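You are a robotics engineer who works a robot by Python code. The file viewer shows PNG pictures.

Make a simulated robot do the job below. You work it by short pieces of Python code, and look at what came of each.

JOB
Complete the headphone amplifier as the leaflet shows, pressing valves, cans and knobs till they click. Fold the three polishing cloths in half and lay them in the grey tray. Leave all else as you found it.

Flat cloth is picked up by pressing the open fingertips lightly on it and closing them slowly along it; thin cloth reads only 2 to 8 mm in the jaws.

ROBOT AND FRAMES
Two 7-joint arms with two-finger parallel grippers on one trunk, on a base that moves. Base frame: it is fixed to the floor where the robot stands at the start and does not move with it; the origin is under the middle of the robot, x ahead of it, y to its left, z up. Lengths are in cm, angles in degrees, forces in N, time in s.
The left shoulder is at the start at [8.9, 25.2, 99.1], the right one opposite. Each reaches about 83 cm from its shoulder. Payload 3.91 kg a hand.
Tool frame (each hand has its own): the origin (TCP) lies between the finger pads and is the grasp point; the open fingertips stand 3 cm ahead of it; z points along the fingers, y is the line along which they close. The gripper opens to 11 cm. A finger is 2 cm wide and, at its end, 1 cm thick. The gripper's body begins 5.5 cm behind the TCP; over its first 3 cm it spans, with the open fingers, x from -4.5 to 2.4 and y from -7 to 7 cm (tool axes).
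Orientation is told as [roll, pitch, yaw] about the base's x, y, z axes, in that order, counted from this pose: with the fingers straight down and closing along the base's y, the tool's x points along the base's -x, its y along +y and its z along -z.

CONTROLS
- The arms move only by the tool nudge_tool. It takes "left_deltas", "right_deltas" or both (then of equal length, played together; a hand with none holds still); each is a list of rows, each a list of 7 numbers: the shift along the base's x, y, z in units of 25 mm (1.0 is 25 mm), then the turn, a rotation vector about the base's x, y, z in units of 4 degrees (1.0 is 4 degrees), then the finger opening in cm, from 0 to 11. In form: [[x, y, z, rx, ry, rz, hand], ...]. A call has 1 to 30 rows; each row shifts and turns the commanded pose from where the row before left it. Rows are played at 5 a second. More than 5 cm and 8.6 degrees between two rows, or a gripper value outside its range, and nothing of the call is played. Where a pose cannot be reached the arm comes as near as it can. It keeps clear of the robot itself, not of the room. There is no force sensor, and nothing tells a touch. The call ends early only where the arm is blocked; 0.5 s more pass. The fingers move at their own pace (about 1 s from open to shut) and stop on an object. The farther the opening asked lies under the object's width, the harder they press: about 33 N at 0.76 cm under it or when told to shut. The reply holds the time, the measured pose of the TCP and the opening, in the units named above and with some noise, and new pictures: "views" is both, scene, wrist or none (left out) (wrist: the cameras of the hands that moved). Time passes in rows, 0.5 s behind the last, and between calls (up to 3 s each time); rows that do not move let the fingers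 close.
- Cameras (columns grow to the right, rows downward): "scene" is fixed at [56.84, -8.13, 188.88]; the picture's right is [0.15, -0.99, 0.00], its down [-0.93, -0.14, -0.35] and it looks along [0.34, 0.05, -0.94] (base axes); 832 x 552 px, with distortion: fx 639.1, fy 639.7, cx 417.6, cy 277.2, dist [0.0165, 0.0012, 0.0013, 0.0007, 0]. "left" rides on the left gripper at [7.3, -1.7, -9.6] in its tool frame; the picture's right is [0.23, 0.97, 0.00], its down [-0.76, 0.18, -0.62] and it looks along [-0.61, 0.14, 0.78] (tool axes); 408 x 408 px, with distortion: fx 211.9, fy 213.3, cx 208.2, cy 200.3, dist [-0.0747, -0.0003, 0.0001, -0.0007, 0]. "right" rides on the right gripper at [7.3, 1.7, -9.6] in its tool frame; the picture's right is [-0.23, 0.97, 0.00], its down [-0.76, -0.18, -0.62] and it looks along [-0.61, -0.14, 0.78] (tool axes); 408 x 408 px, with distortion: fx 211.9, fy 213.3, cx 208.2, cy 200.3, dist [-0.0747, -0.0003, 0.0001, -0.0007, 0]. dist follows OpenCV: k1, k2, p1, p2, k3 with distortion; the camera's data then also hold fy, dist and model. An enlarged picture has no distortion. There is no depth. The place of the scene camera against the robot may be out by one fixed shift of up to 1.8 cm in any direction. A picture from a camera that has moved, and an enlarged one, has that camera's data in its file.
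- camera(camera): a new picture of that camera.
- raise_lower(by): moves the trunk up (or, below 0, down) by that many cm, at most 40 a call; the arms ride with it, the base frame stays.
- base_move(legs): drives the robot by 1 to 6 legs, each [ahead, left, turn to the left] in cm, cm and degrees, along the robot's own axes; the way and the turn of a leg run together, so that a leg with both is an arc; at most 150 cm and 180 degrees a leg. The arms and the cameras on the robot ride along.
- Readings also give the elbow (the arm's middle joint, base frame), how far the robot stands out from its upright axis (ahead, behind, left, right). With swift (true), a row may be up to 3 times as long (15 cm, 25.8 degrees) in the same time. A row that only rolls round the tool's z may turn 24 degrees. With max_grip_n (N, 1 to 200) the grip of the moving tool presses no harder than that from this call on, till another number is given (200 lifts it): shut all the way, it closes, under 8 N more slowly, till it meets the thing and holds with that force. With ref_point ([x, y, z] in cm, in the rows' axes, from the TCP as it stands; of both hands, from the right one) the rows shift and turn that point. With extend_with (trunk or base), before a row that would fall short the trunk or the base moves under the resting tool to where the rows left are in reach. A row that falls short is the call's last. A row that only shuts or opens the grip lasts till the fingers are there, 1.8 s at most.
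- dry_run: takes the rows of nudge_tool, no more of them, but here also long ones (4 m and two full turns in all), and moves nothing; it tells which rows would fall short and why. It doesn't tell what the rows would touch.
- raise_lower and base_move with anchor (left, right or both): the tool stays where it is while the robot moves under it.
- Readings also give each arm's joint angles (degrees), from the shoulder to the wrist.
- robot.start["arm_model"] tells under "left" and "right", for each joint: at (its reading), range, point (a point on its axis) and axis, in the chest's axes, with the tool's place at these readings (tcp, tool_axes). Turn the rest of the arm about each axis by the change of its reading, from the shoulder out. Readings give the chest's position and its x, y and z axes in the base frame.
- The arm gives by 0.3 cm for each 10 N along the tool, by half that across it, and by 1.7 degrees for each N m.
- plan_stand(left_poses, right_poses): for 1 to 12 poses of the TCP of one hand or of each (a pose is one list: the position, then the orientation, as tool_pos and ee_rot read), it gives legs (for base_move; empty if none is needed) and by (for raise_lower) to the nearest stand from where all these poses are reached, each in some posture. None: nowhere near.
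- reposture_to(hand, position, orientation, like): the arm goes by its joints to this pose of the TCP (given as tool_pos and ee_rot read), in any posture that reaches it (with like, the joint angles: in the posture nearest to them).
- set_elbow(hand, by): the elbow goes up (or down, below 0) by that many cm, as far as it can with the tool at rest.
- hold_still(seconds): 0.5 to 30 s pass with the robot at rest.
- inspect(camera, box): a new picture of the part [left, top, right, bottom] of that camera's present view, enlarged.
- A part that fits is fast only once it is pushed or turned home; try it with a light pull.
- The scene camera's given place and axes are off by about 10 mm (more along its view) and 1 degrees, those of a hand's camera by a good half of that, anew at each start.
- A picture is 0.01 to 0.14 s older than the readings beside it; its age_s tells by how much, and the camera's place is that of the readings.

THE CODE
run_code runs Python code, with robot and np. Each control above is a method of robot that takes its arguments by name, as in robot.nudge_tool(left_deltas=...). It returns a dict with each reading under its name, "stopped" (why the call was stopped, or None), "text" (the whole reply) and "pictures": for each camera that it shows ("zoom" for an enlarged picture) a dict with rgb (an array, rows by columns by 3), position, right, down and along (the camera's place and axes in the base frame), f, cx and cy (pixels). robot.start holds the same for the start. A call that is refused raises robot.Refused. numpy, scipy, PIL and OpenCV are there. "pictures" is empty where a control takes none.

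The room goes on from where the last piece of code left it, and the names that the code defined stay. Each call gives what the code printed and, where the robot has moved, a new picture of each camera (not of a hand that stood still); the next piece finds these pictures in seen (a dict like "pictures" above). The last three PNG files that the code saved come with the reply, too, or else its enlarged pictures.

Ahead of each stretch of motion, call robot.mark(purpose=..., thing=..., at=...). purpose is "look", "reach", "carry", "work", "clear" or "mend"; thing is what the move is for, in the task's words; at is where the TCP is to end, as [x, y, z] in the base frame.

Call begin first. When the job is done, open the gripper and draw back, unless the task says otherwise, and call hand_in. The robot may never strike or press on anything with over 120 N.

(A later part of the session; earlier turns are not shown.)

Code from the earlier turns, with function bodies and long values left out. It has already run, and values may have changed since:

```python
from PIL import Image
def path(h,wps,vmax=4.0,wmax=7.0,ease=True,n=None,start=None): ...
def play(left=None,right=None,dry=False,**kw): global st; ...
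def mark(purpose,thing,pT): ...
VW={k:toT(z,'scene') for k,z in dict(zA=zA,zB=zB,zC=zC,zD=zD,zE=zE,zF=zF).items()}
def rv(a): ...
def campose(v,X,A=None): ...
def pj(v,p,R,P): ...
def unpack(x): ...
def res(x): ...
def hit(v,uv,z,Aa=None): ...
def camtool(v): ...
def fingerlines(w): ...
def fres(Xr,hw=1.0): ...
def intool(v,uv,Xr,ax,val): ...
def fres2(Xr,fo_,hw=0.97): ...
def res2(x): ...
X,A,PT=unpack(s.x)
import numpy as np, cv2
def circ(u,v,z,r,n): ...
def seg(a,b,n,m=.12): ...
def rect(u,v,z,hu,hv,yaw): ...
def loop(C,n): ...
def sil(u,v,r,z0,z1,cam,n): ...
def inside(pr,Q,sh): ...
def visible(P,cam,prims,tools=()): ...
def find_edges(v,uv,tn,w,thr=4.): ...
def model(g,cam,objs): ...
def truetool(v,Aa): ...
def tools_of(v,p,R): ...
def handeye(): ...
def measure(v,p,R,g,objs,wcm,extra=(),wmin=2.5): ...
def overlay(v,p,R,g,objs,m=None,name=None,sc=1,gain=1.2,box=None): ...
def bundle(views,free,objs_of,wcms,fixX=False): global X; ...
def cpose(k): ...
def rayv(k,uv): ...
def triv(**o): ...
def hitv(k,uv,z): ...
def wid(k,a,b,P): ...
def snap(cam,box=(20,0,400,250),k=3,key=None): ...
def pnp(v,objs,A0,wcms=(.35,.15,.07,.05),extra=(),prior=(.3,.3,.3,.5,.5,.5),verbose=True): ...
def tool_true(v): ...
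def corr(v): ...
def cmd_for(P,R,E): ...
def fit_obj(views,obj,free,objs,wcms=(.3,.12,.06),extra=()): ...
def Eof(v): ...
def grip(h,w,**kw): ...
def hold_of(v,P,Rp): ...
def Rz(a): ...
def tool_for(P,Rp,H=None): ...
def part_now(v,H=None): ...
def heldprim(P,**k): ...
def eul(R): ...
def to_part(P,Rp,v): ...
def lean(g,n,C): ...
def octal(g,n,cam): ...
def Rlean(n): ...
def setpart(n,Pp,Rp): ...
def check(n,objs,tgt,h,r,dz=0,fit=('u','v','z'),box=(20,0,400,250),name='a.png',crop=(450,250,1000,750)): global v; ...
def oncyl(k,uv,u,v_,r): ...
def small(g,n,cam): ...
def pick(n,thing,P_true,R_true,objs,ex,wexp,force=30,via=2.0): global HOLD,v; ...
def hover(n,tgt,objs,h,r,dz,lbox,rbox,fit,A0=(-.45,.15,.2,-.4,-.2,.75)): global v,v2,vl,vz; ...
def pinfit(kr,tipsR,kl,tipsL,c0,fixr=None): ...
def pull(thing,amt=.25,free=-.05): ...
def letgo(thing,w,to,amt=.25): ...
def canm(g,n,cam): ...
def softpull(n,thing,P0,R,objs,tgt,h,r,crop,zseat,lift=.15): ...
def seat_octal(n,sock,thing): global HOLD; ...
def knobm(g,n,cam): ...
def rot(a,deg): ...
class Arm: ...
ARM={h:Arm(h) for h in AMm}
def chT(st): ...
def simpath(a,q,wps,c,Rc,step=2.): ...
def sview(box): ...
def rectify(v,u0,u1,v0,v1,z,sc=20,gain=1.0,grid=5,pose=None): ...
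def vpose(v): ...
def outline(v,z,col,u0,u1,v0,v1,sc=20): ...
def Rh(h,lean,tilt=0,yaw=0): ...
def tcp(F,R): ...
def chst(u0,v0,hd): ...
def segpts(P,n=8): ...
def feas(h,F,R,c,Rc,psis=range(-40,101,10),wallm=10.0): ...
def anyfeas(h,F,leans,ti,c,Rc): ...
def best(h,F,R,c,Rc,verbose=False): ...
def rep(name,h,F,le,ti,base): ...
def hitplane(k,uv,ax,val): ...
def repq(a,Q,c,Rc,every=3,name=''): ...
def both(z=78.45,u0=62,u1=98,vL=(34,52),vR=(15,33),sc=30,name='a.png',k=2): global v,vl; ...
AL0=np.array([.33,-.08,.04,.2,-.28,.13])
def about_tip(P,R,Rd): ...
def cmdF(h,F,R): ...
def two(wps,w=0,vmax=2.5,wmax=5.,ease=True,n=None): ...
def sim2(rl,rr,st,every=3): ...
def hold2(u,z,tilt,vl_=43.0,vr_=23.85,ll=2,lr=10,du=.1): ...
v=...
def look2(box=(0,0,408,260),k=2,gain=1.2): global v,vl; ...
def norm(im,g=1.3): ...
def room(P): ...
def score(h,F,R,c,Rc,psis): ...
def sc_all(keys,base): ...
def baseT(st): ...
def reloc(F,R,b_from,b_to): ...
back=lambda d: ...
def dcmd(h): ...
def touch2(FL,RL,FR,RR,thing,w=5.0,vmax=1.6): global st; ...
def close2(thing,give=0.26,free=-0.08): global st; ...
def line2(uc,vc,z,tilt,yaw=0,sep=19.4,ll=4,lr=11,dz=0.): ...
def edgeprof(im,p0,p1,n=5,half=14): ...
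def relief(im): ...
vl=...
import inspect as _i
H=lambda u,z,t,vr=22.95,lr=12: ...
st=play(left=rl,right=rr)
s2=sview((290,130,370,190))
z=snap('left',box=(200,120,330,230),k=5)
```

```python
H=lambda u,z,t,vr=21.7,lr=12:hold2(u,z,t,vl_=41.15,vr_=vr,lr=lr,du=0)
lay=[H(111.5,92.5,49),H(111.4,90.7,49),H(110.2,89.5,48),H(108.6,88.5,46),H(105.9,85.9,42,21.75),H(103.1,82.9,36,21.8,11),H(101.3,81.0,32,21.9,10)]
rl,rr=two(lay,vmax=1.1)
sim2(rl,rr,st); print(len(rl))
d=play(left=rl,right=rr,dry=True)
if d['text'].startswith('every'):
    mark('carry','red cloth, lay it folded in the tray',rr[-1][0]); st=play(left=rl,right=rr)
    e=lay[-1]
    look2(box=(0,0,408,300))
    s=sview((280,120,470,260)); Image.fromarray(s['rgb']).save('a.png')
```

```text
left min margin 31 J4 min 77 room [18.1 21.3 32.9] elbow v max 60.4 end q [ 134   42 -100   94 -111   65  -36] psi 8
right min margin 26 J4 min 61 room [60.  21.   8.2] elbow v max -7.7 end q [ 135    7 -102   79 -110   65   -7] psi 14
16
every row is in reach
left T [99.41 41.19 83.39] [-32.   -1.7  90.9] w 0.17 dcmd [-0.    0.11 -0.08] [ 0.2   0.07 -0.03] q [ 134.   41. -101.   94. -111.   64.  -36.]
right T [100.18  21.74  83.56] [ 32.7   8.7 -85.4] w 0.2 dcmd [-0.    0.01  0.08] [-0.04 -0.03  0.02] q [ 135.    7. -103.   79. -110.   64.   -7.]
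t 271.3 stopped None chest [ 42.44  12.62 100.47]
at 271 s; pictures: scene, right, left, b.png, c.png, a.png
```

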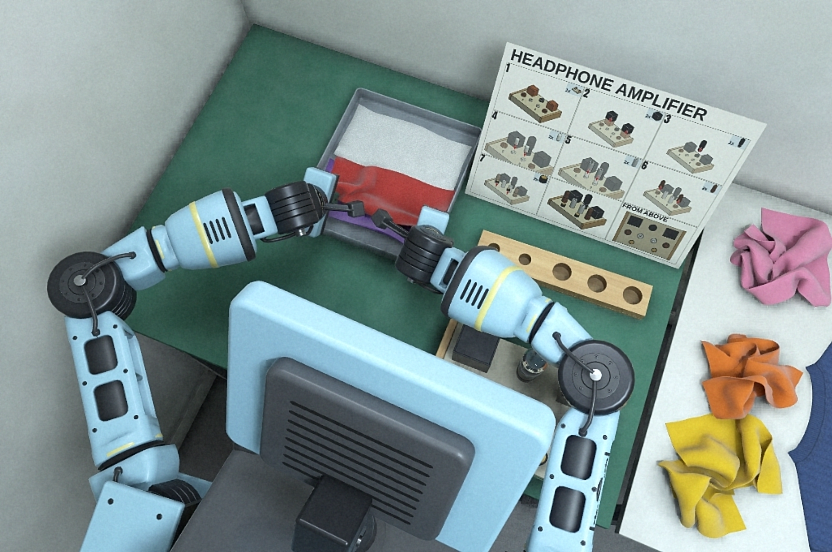

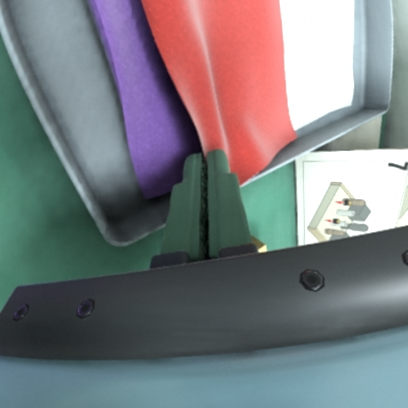

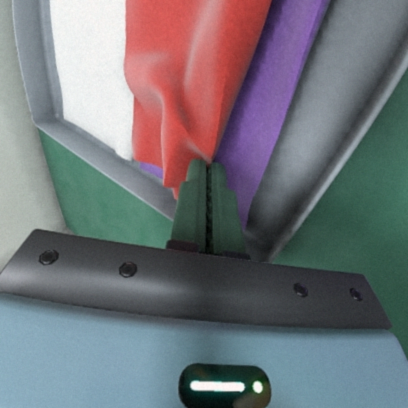

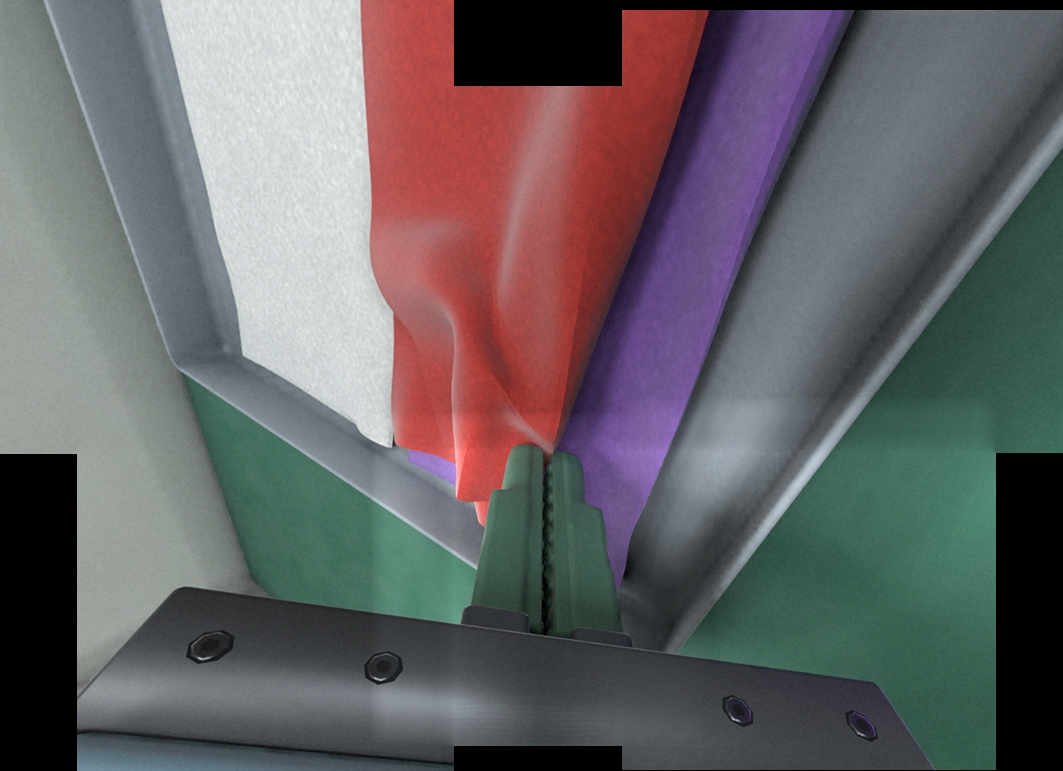

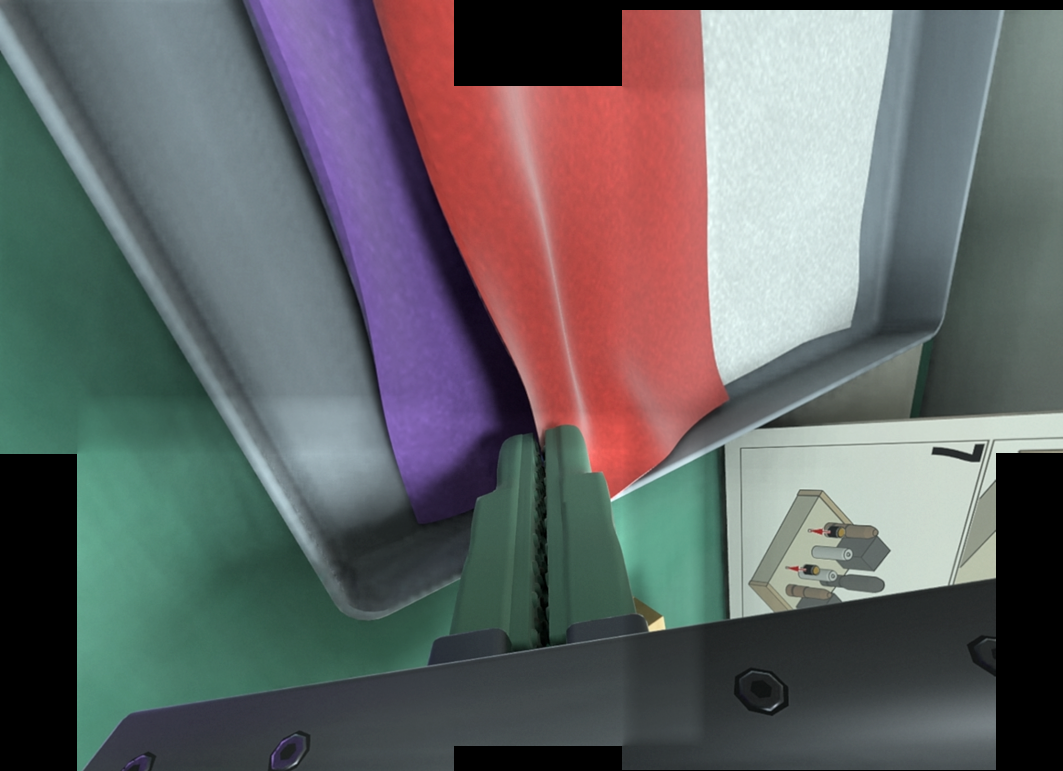

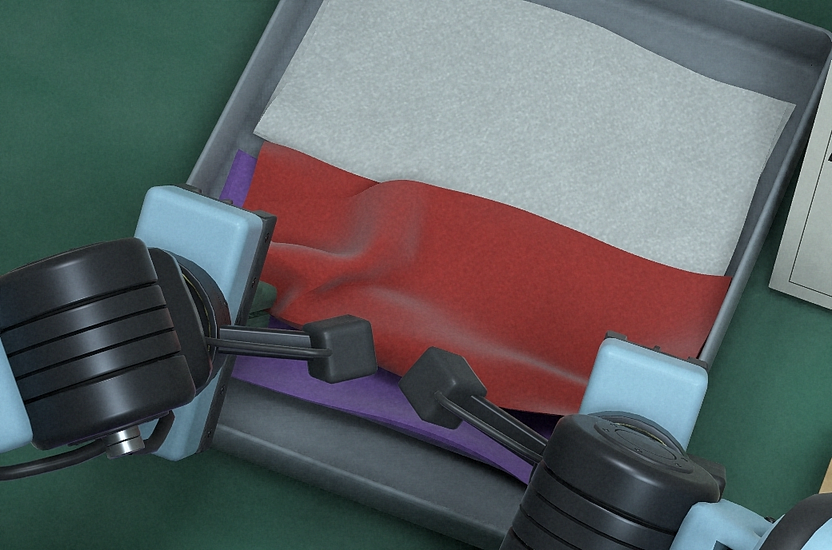

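```python
z=snap('left',box=(110,60,240,220),k=5); A[z['key']]=AL0.copy()
Image.fromarray(np.clip(z['rgb']*1.3,0,255).astype(np.uint8)).save('b.png')
s2=sview((320,150,400,210)); 
Image.fromarray(np.clip(s2['rgb']*1.7,0,255).astype(np.uint8)).save('a.png')
Image.fromarray(np.hstack([rectify(vl,96,116,32,48,79.6,sc=40,grid=2,gain=1.3),rectify(v,96,116,18,30,79.6,sc=40,grid=2,gain=1.1)])).save('c.png')
```

```text
at 271 s; pictures: b.png, a.png, c.png
```

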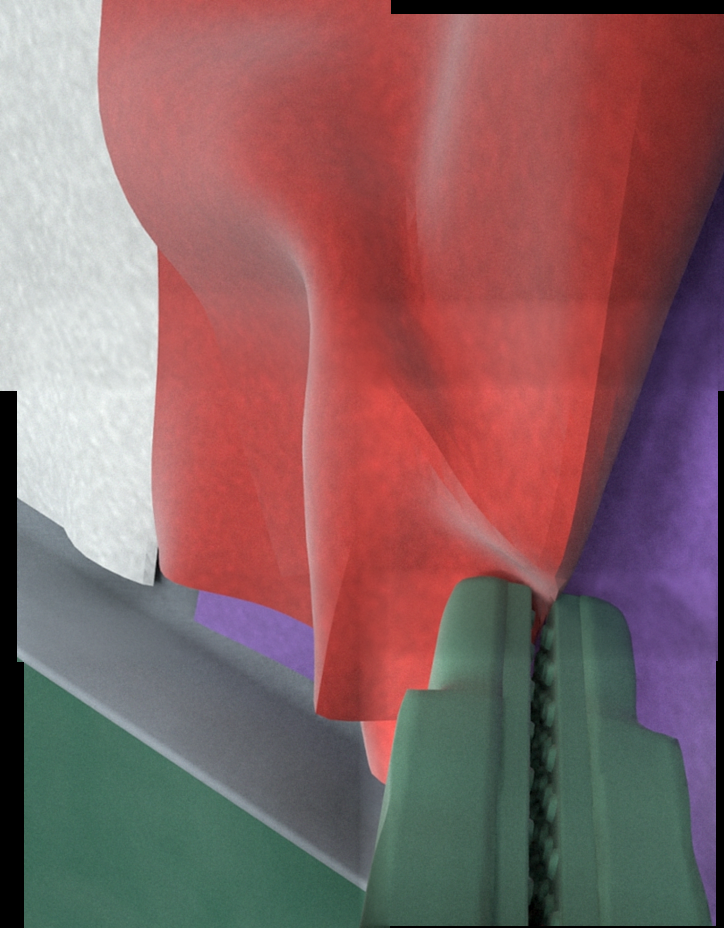

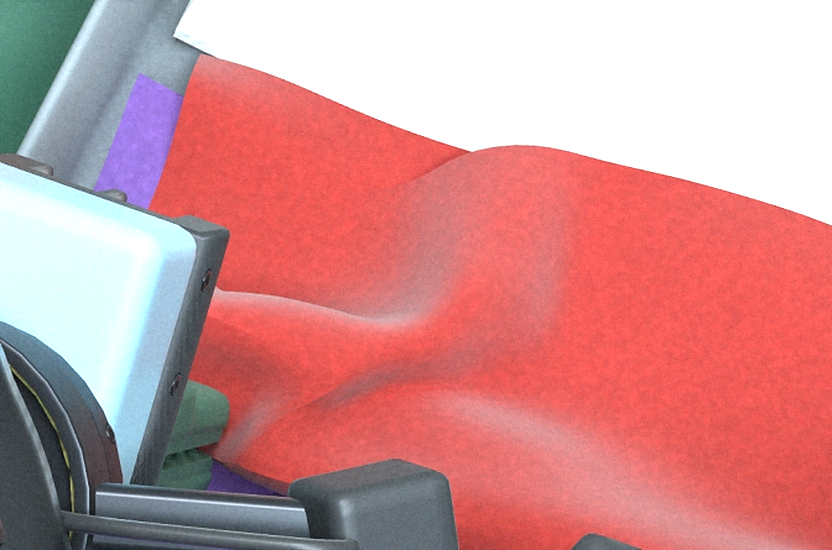

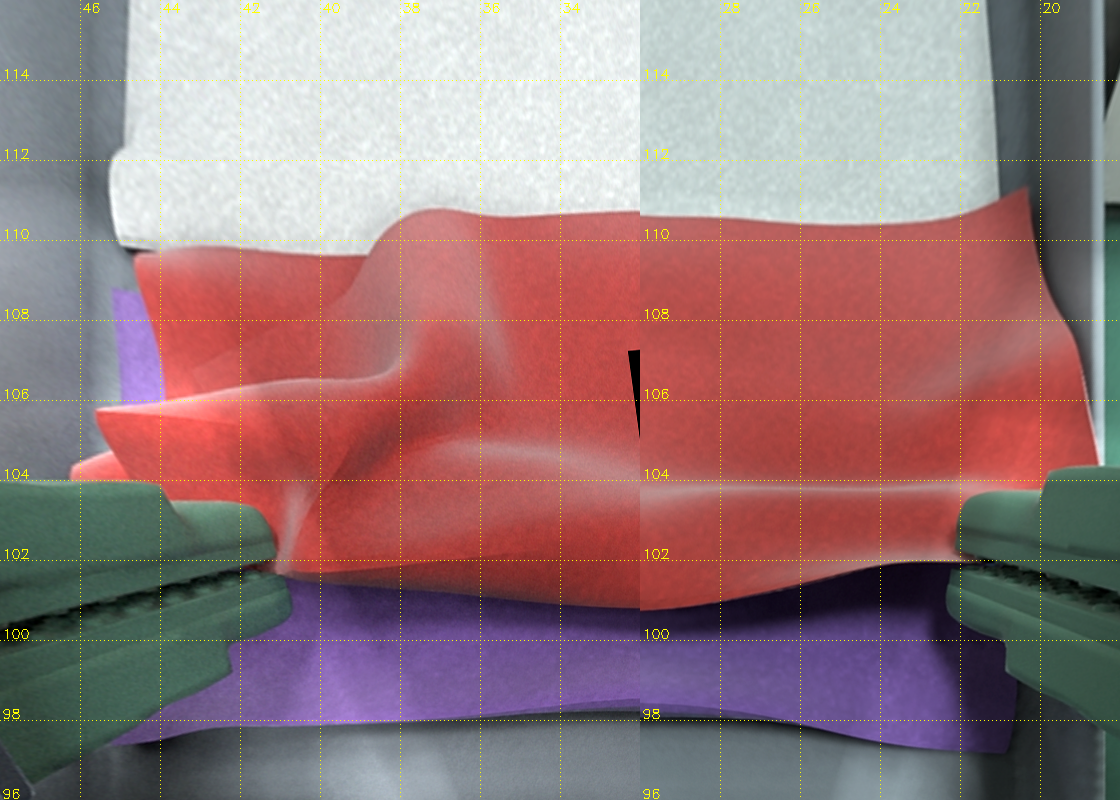

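```python
e=hold2(100.7,81.0,32,vl_=42.05,vr_=22.75,lr=10,du=0)
rl,rr=two([e],vmax=.5)
mark('carry','red cloth, off the tray wall',rr[-1][0]); st=play(left=rl,right=rr)
FL,RL_=e[0],e[1]
a=cmdF('left',FL,RL_)
rows=[(a[0],a[1],1.8)]
b=cmdF('left',FL-4*RL_[:,2],RL_)
rows+=path('left',[(b[0],b[1],1.8)],vmax=1.5,start=[a[0],a[1],1.8])
mark('clear','red cloth, left pinch',rows[-1][0]); st=play(left=rows)
look2(box=(0,0,408,300))
s2=sview((300,140,420,220)); Image.fromarray(np.clip(s2['rgb']*1.3,0,255).astype(np.uint8)).save('a.png')
```

```text
left T [98.85 42.05 83.43] [-32.   -1.7  90.9] w 0.17 dcmd [ 0.04  0.08 -0.04] [ 0.2   0.07 -0.03] q [ 134.   43. -101.   96. -111.   64.  -37.]
right T [99.6  22.55 83.45] [ 32.6   8.7 -85.5] w 0.2 dcmd [ 0.02 -0.03 -0.03] [-0.05  0.07 -0.07] q [ 135.    6. -103.   79. -110.   65.   -6.]
t 272.7 stopped None chest [ 42.44  12.61 100.47]
left T [96.74 41.92 86.82] [-32.1  -1.7  90.9] w 1.75 dcmd [ 0.05  0.08 -0.04] [ 0.21 -0.03 -0.03] q [ 138.   46. -100.  101. -109.   68.  -36.]
t 274.4 stopped None chest [ 42.44  12.61 100.47]
at 274 s; pictures: scene, right, left, b.png, c.png, a.png
```

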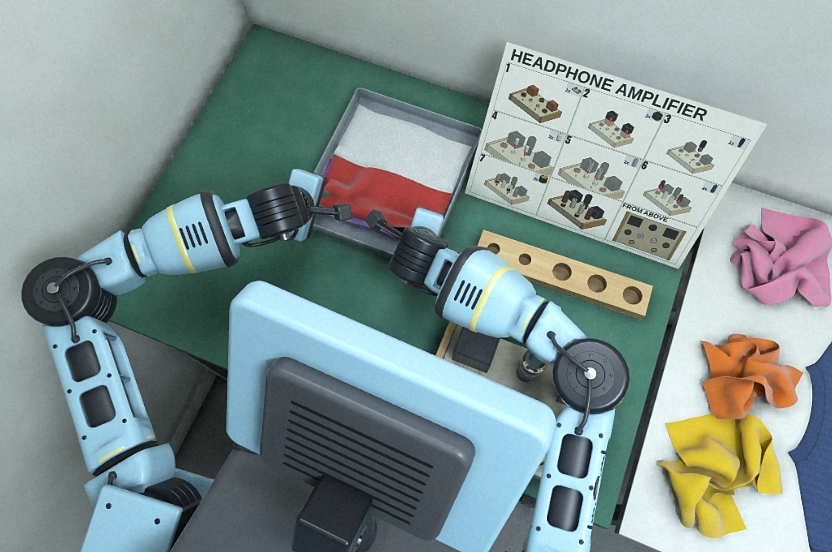

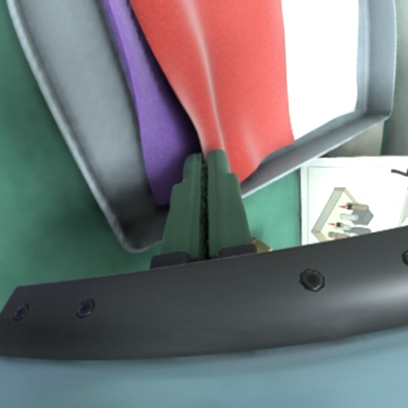

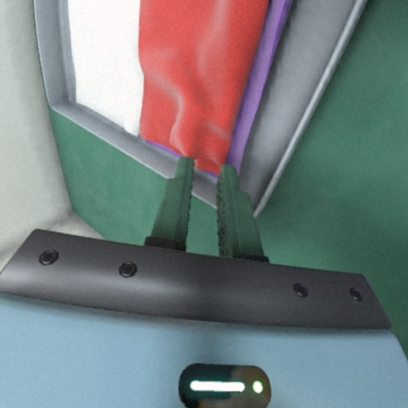

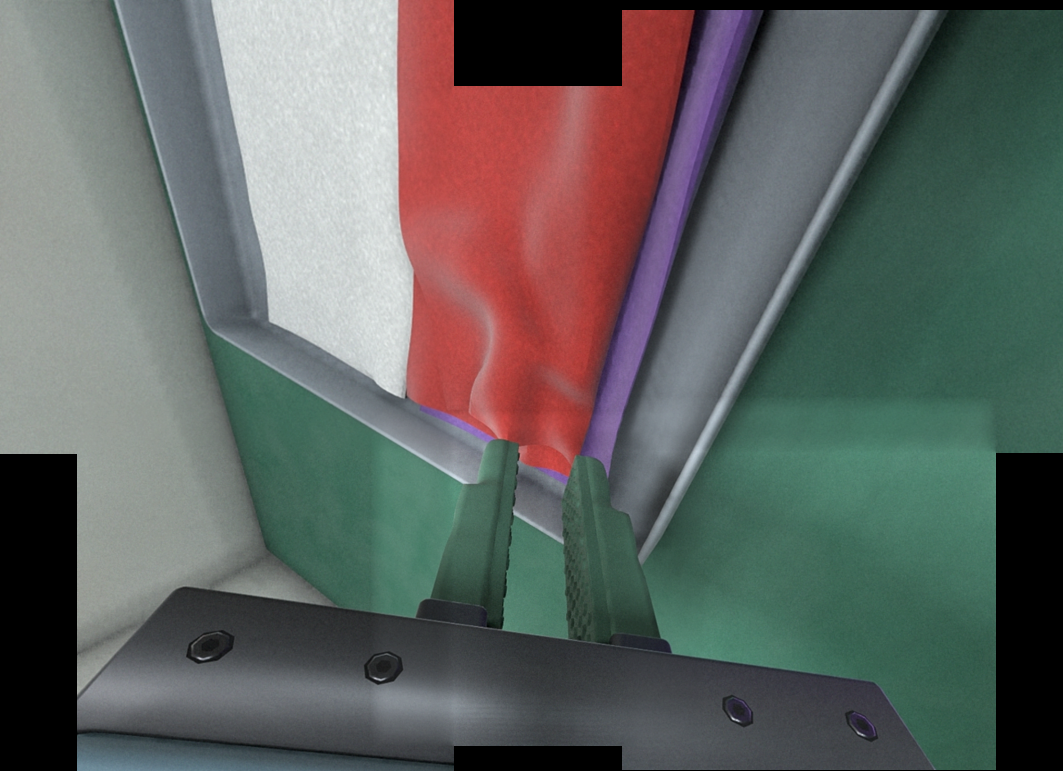

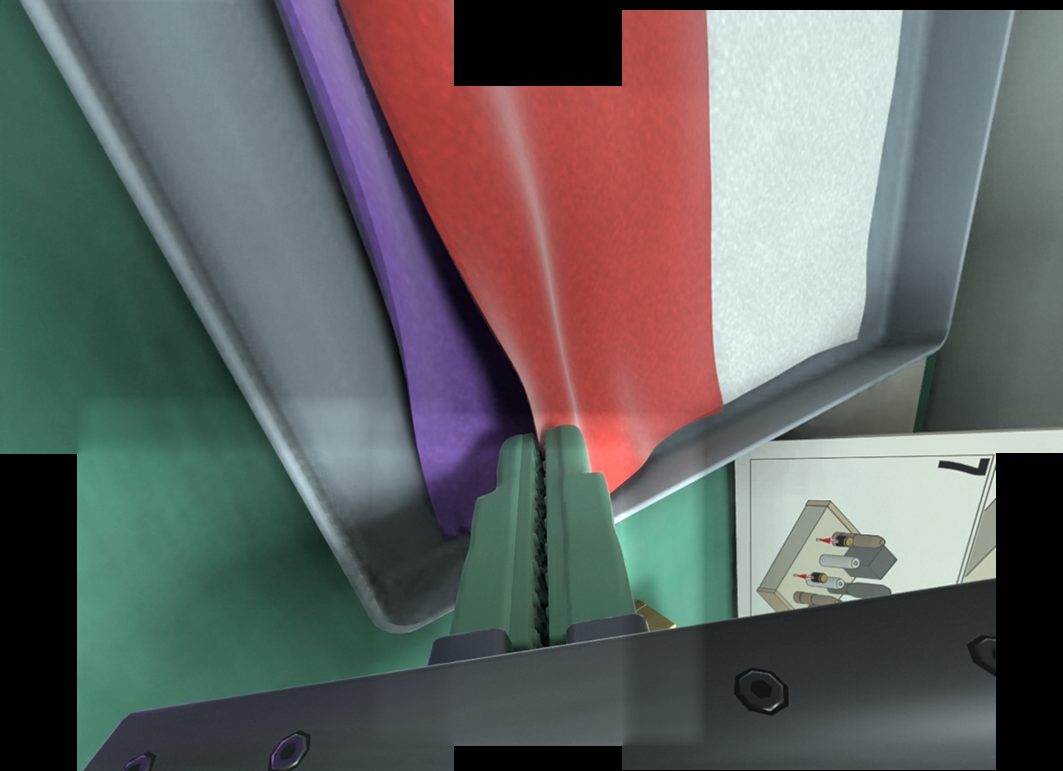

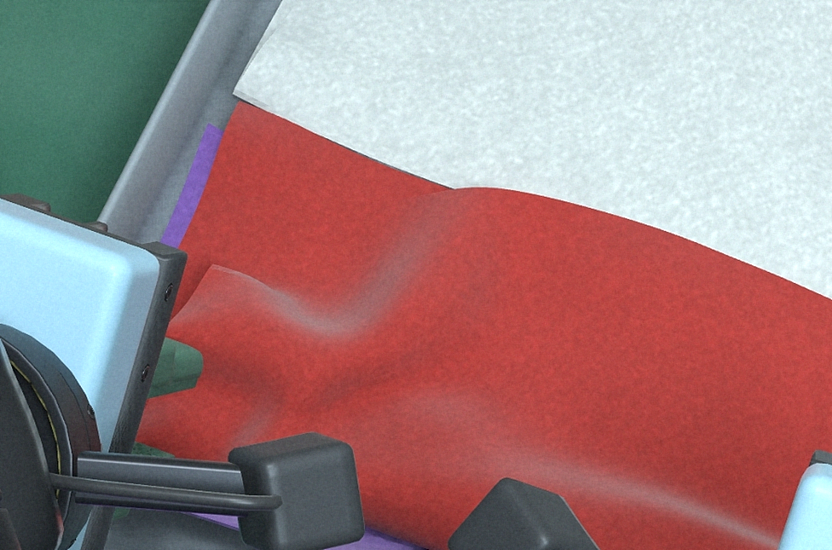

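```python
z=snap('left',box=(125,70,255,190),k=6); A[z['key']]=AL0.copy()
Image.fromarray(np.clip(z['rgb']*1.3,0,255).astype(np.uint8)).save('b.png')
s2=sview((318,155,372,205)); 
g=cv2.GaussianBlur(s2['rgb'].astype(np.float32),(0,0),1.2)
Image.fromarray(np.clip(s2['rgb']*1.35,0,255).astype(np.uint8)).save('a.png')
Image.fromarray(rectify(z,96,112,34,48,79.6,sc=60,grid=2,gain=1.3)).save('c.png')
print(z['rgb'].shape)
```

```text
(793, 841, 3)
at 274 s; pictures: b.png, a.png, c.png
```

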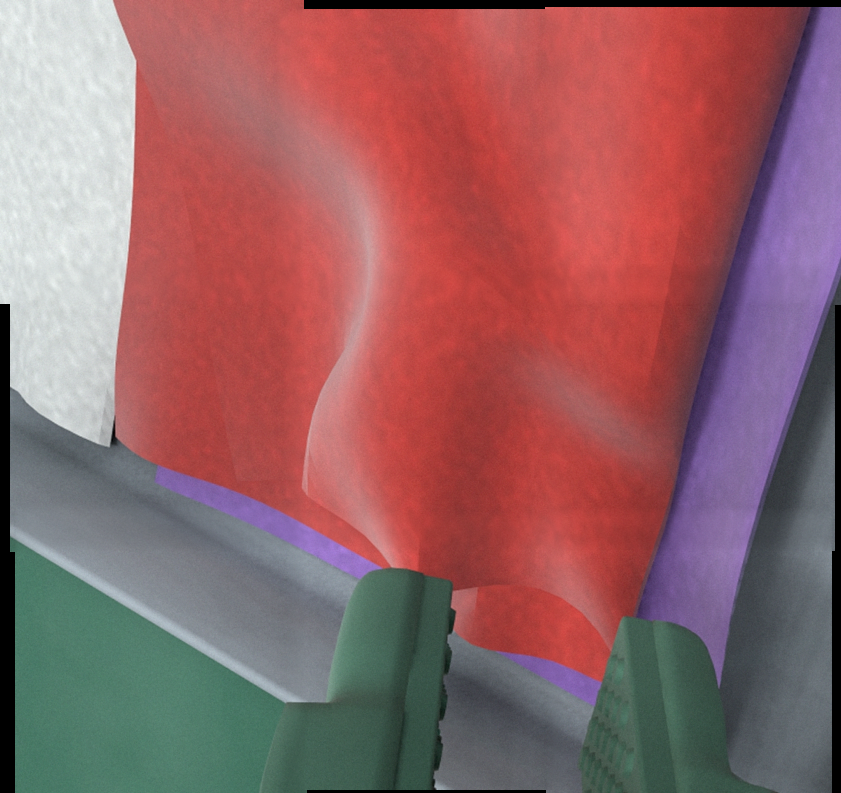

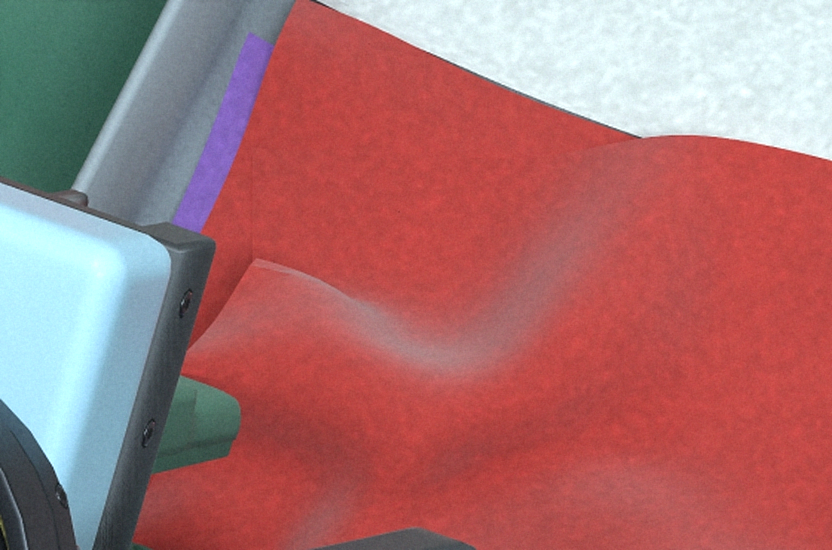

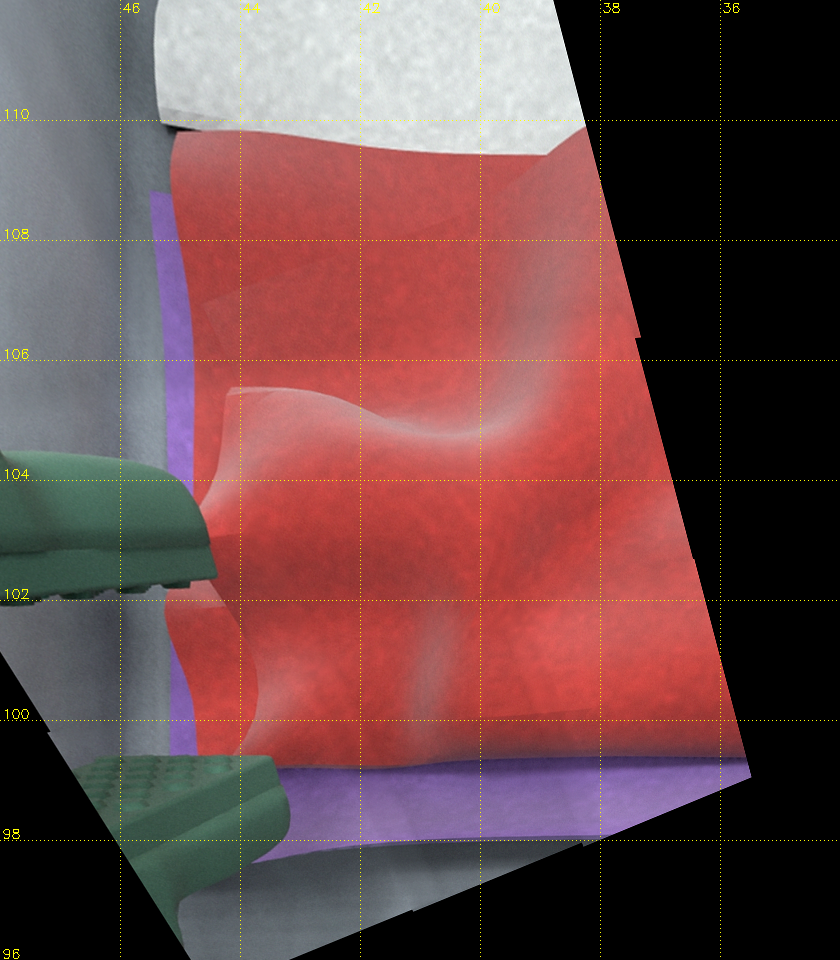

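```python
c,Rc=chT(st)
for t in (0,8,15,22,30):
    R=Rh('left',0,t)
    wps=[cmdF('left',np.array(F),R) for F in ([104,42.4,84.3],[106.6,42.4,82],[106.6,42.4,79.5],[109.4,42.4,79.5])]
    rows=path('left',[(a[0],a[1],0) for a in wps],vmax=2)
    a=ARM['left']; Q=simpath(a,np.array(st['left_joint angles']),[(r[0],r[1]) for r in rows],c,Rc,step=3)
    Ps=[a.world(q,c,Rc)[2] for q in Q]
    print(t,'marg %.0f'%min(a.marg(q).min() for q in Q),np.round(Q[-1]).astype(int),'elbow v %.1f'%max(P[3][1] for P in Ps))
    d=play(left=rows,dry=True)
```

```text
0 marg -98 [ 121  -47  -98  -96  -80  100 -143] elbow v 61.3
left hand would fall short: row 7, 9, 10 (row 7: the arm is stretched; short by 1.4 cm and 0.0 degrees; no clear posture reaches the last pose from here; it does with the base 10.0 cm ahead and 0.0 to the left; it does with the tool turned by [-7.0, -29.0, 0.0] degrees about the base axes; with extend_with the robot looks for a place from which the rows are in reach)
8 marg 23 [132  22 -98  50 -83  81 -69] elbow v 61.2
left hand would fall short: row 9 (row 9: the arm is stretched; short by 0.5 cm and 0.0 degrees; the last pose is in reach with the trunk moved by -5.0 cm; with extend_with the robot looks for a place from which the rows are in reach)
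15 marg 32 [130  18 -97  40 -88  74 -73] elbow v 61.3
every row is in reach
22 marg 32 [130  25 -97  55 -93  67 -64] elbow v 61.5
every row is in reach
30 marg 33 [ 130   30  -98   66 -101   60  -55] elbow v 61.7
every row is in reach
at 274 s; pictures: scene
```

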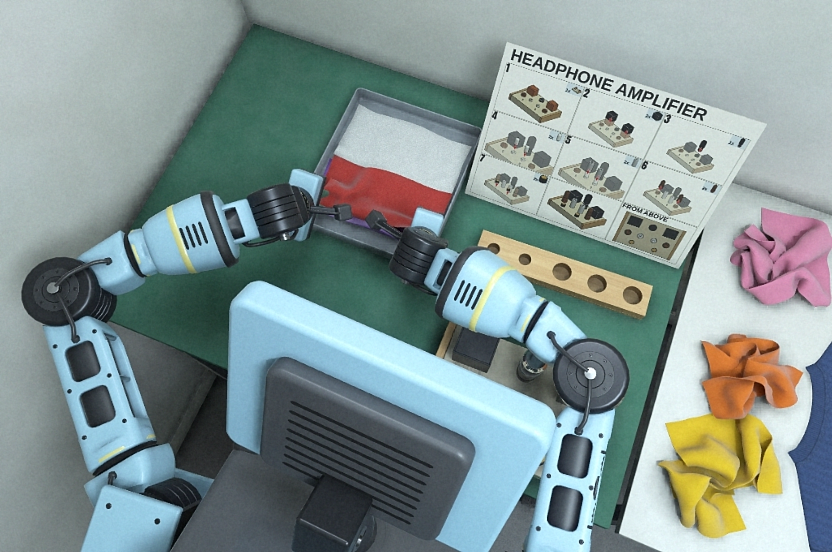

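```python
RS=Rh('left',0,18)
Fs=np.array([106.9,42.5,79.6])
wps=[(*cmdF('left',np.array([104.6,42.4,84.2]),Rh('left',1,22)),0),(*cmdF('left',np.array([107.0,42.5,82.2]),RS),0),(*cmdF('left',Fs+[0,0,.7],RS),0)]
rows=path('left',wps,vmax=2.0)
for dz in (.3,0): rows.append([*cmdF('left',Fs+[0,0,dz],RS),0])
mark('mend','red cloth, smooth the top corner',rows[-1][0])
st=play(left=rows)
z=snap('left',box=(110,70,290,210),k=5); A[z['key']]=AL0.copy()
Image.fromarray(np.clip(z['rgb']*1.3,0,255).astype(np.uint8)).save('b.png')
Image.fromarray(rectify(z,96,113,34,48,79.6,sc=55,grid=2,gain=1.3)).save('c.png')
```

```text
left T [105.73  42.65  82.35] [-18.1   0.5  89.6] w 0.0 dcmd [ 0.06  0.12 -0.03] [-0.3  -0.05 -0.27] q [130.  27. -96.  59. -92.  72. -63.]
t 276.5 stopped None chest [ 42.44  12.61 100.47]
at 277 s; pictures: scene, left, b.png, c.png
```

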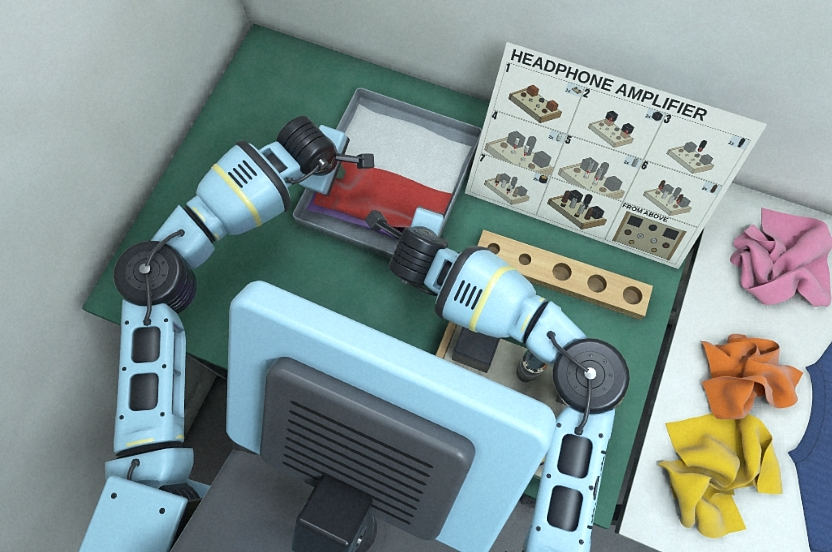

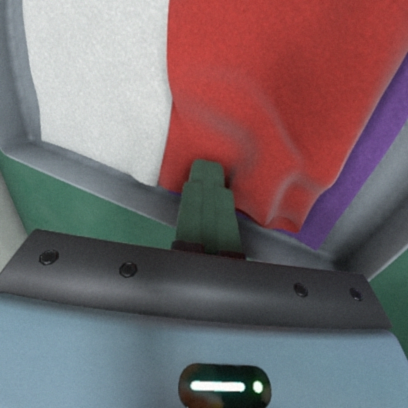

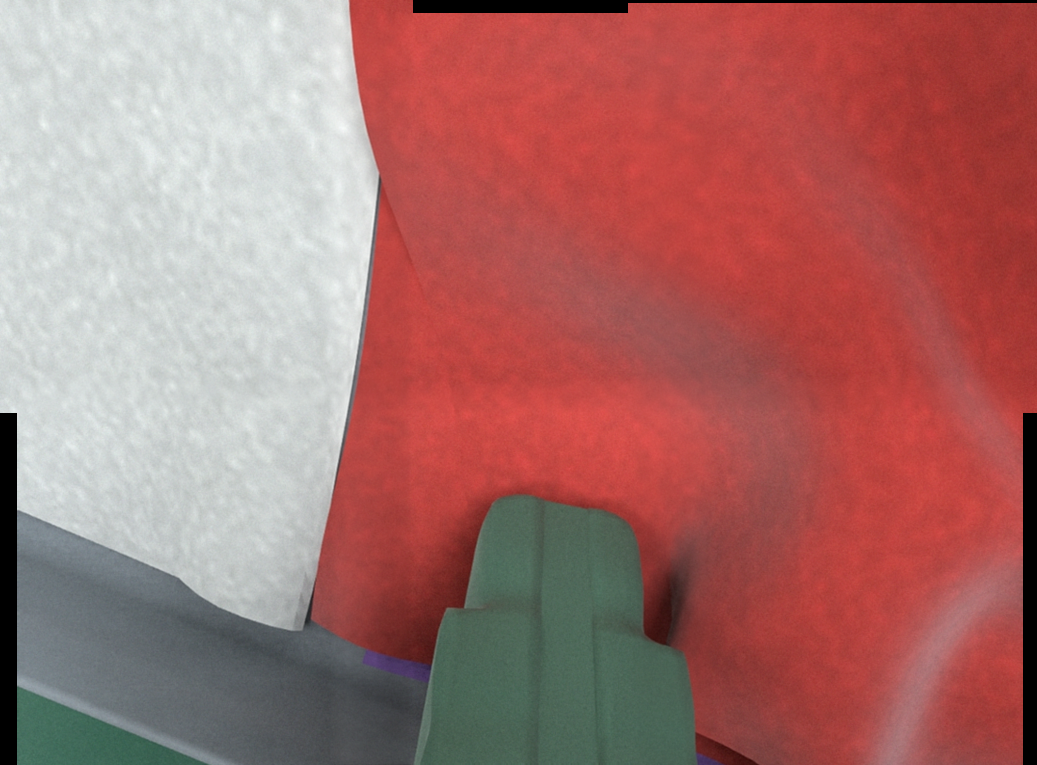

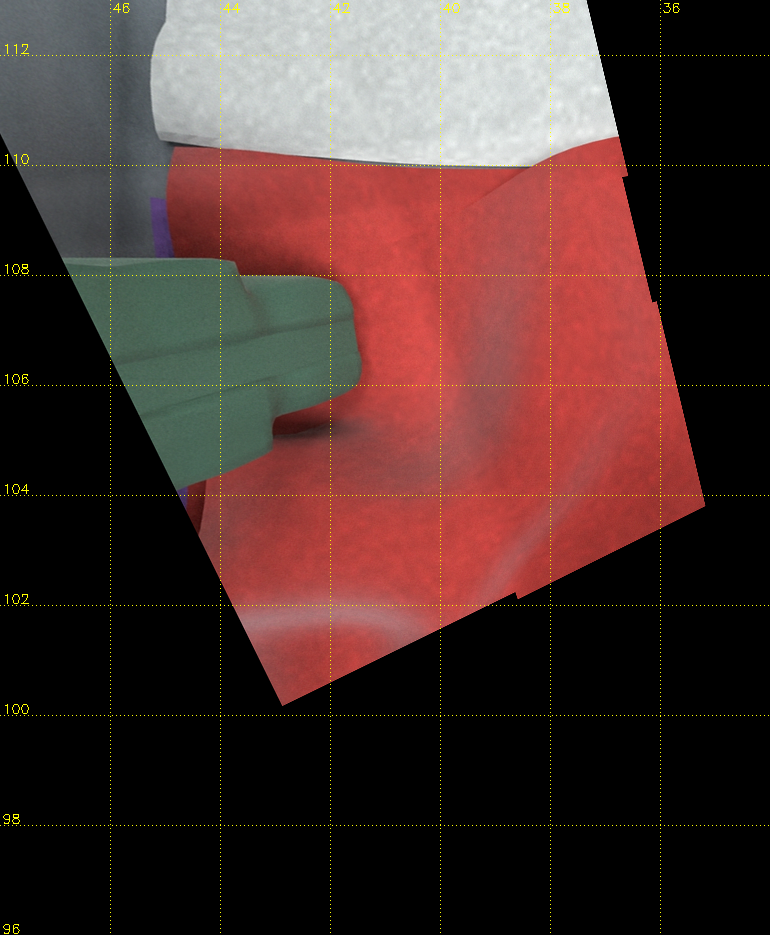

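```python
zprev=z
rows=[[*cmdF('left',Fs+[0,0,dz],RS),0] for dz in (-.2,-.4)]
st=play(left=rows)
z=snap('left',box=(110,70,290,210),k=5); A[z['key']]=AL0.copy()
Image.fromarray(np.clip(z['rgb']*1.3,0,255).astype(np.uint8)).save('b.png')
```

```text
left T [105.72  42.62  82.04] [-18.1   0.4  89.6] w 0.0 dcmd [0.05 0.09 0.06] [-0.2  -0.05 -0.27] q [130.  27. -96.  59. -92.  71. -63.]
t 277.2 stopped None chest [ 42.43  12.61 100.47]
at 277 s; pictures: scene, left, b.png
```

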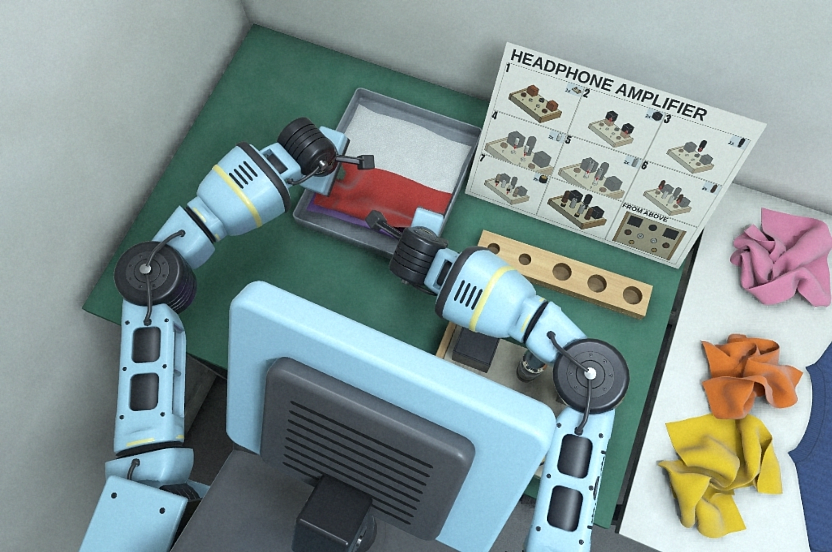

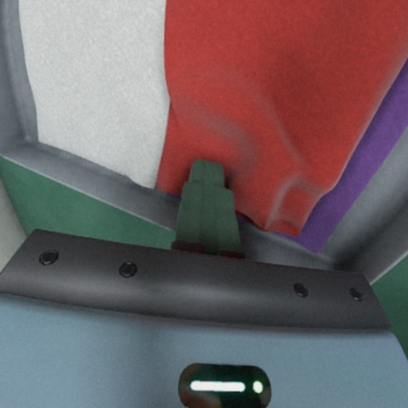

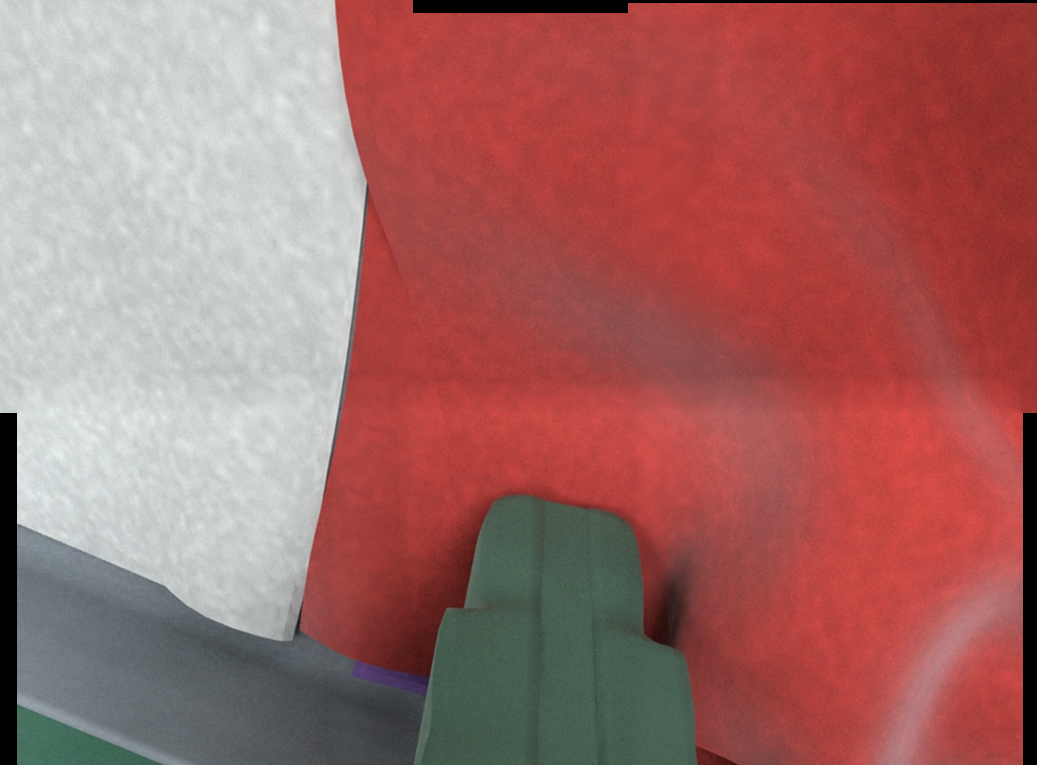

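```python
rows=[[*cmdF('left',Fs+[du,0,-.4],RS),0] for du in (.3,.75,1.2)]
mark('work','red cloth, smooth the top corner',rows[-1][0])
st=play(left=rows)
z=snap('left',box=(110,70,330,250),k=4); A[z['key']]=AL0.copy()
Image.fromarray(np.clip(z['rgb']*1.3,0,255).astype(np.uint8)).save('b.png')
Image.fromarray(rectify(z,96,113,34,48,79.0,sc=55,grid=2,gain=1.3)).save('c.png')
```

```text
left T [106.83  42.62  82.01] [-18.    0.5  89.7] w 0.0 dcmd [-0.04  0.09  0.03] [-0.3   0.05 -0.17] q [129.  24. -96.  54. -92.  71. -66.]
t 278.1 stopped None chest [ 42.42  12.6  100.47]
at 278 s; pictures: scene, left, b.png, c.png
```

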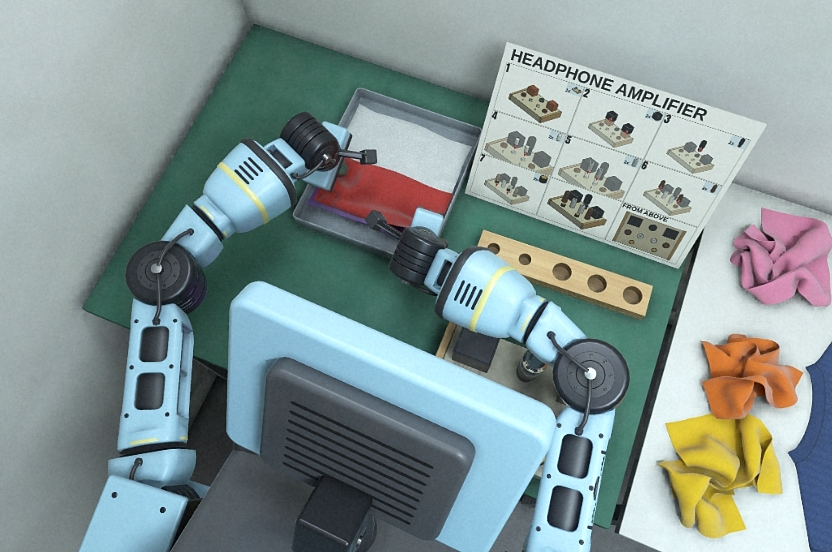

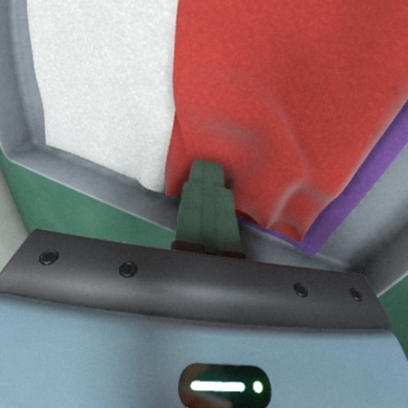

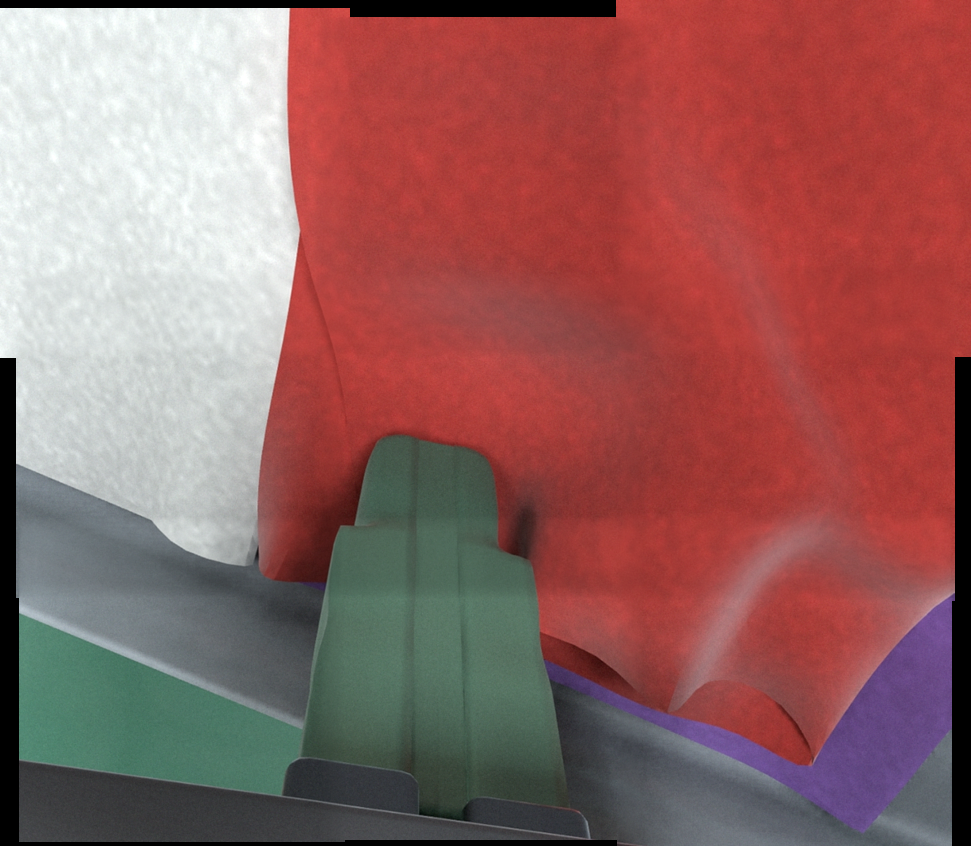

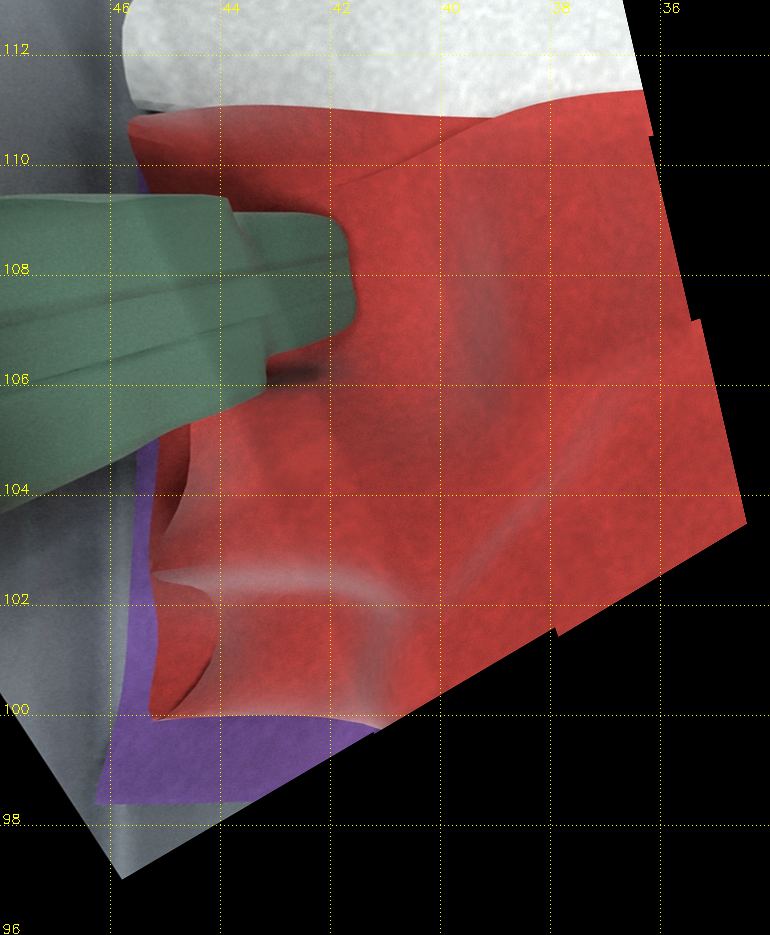

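```python
s=sview((290,140,470,260))
Image.fromarray(np.clip(s['rgb']*1.2,0,255).astype(np.uint8)).save('a.png')
z3=snap('left',box=(225,150,330,255),k=6); A[z3['key']]=AL0.copy()
Image.fromarray(np.clip(z3['rgb']*1.4,0,255).astype(np.uint8)).save('b.png')
zf=snap('left',box=(0,0,408,270),k=2); A[zf['key']]=AL0.copy()
Image.fromarray(rectify(zf,92,126,28,50,78.9,sc=28,grid=2,gain=1.3)).save('c.png')
print(list(VW.keys())[-14:], s.keys())
```

```text
['r215', 'l216', 'l217', 'r218', 'l219', 'l220', 'r221', 'l222', 'l223', 'l224', 'l225', 'l226', 'l227', 'l228'] dict_keys(['position', 'right', 'down', 'along', 'f', 'cx', 'cy', 'age_s', 'rgb', 'Rt', 'pt', 'cam'])
at 278 s; pictures: a.png, b.png, c.png
```

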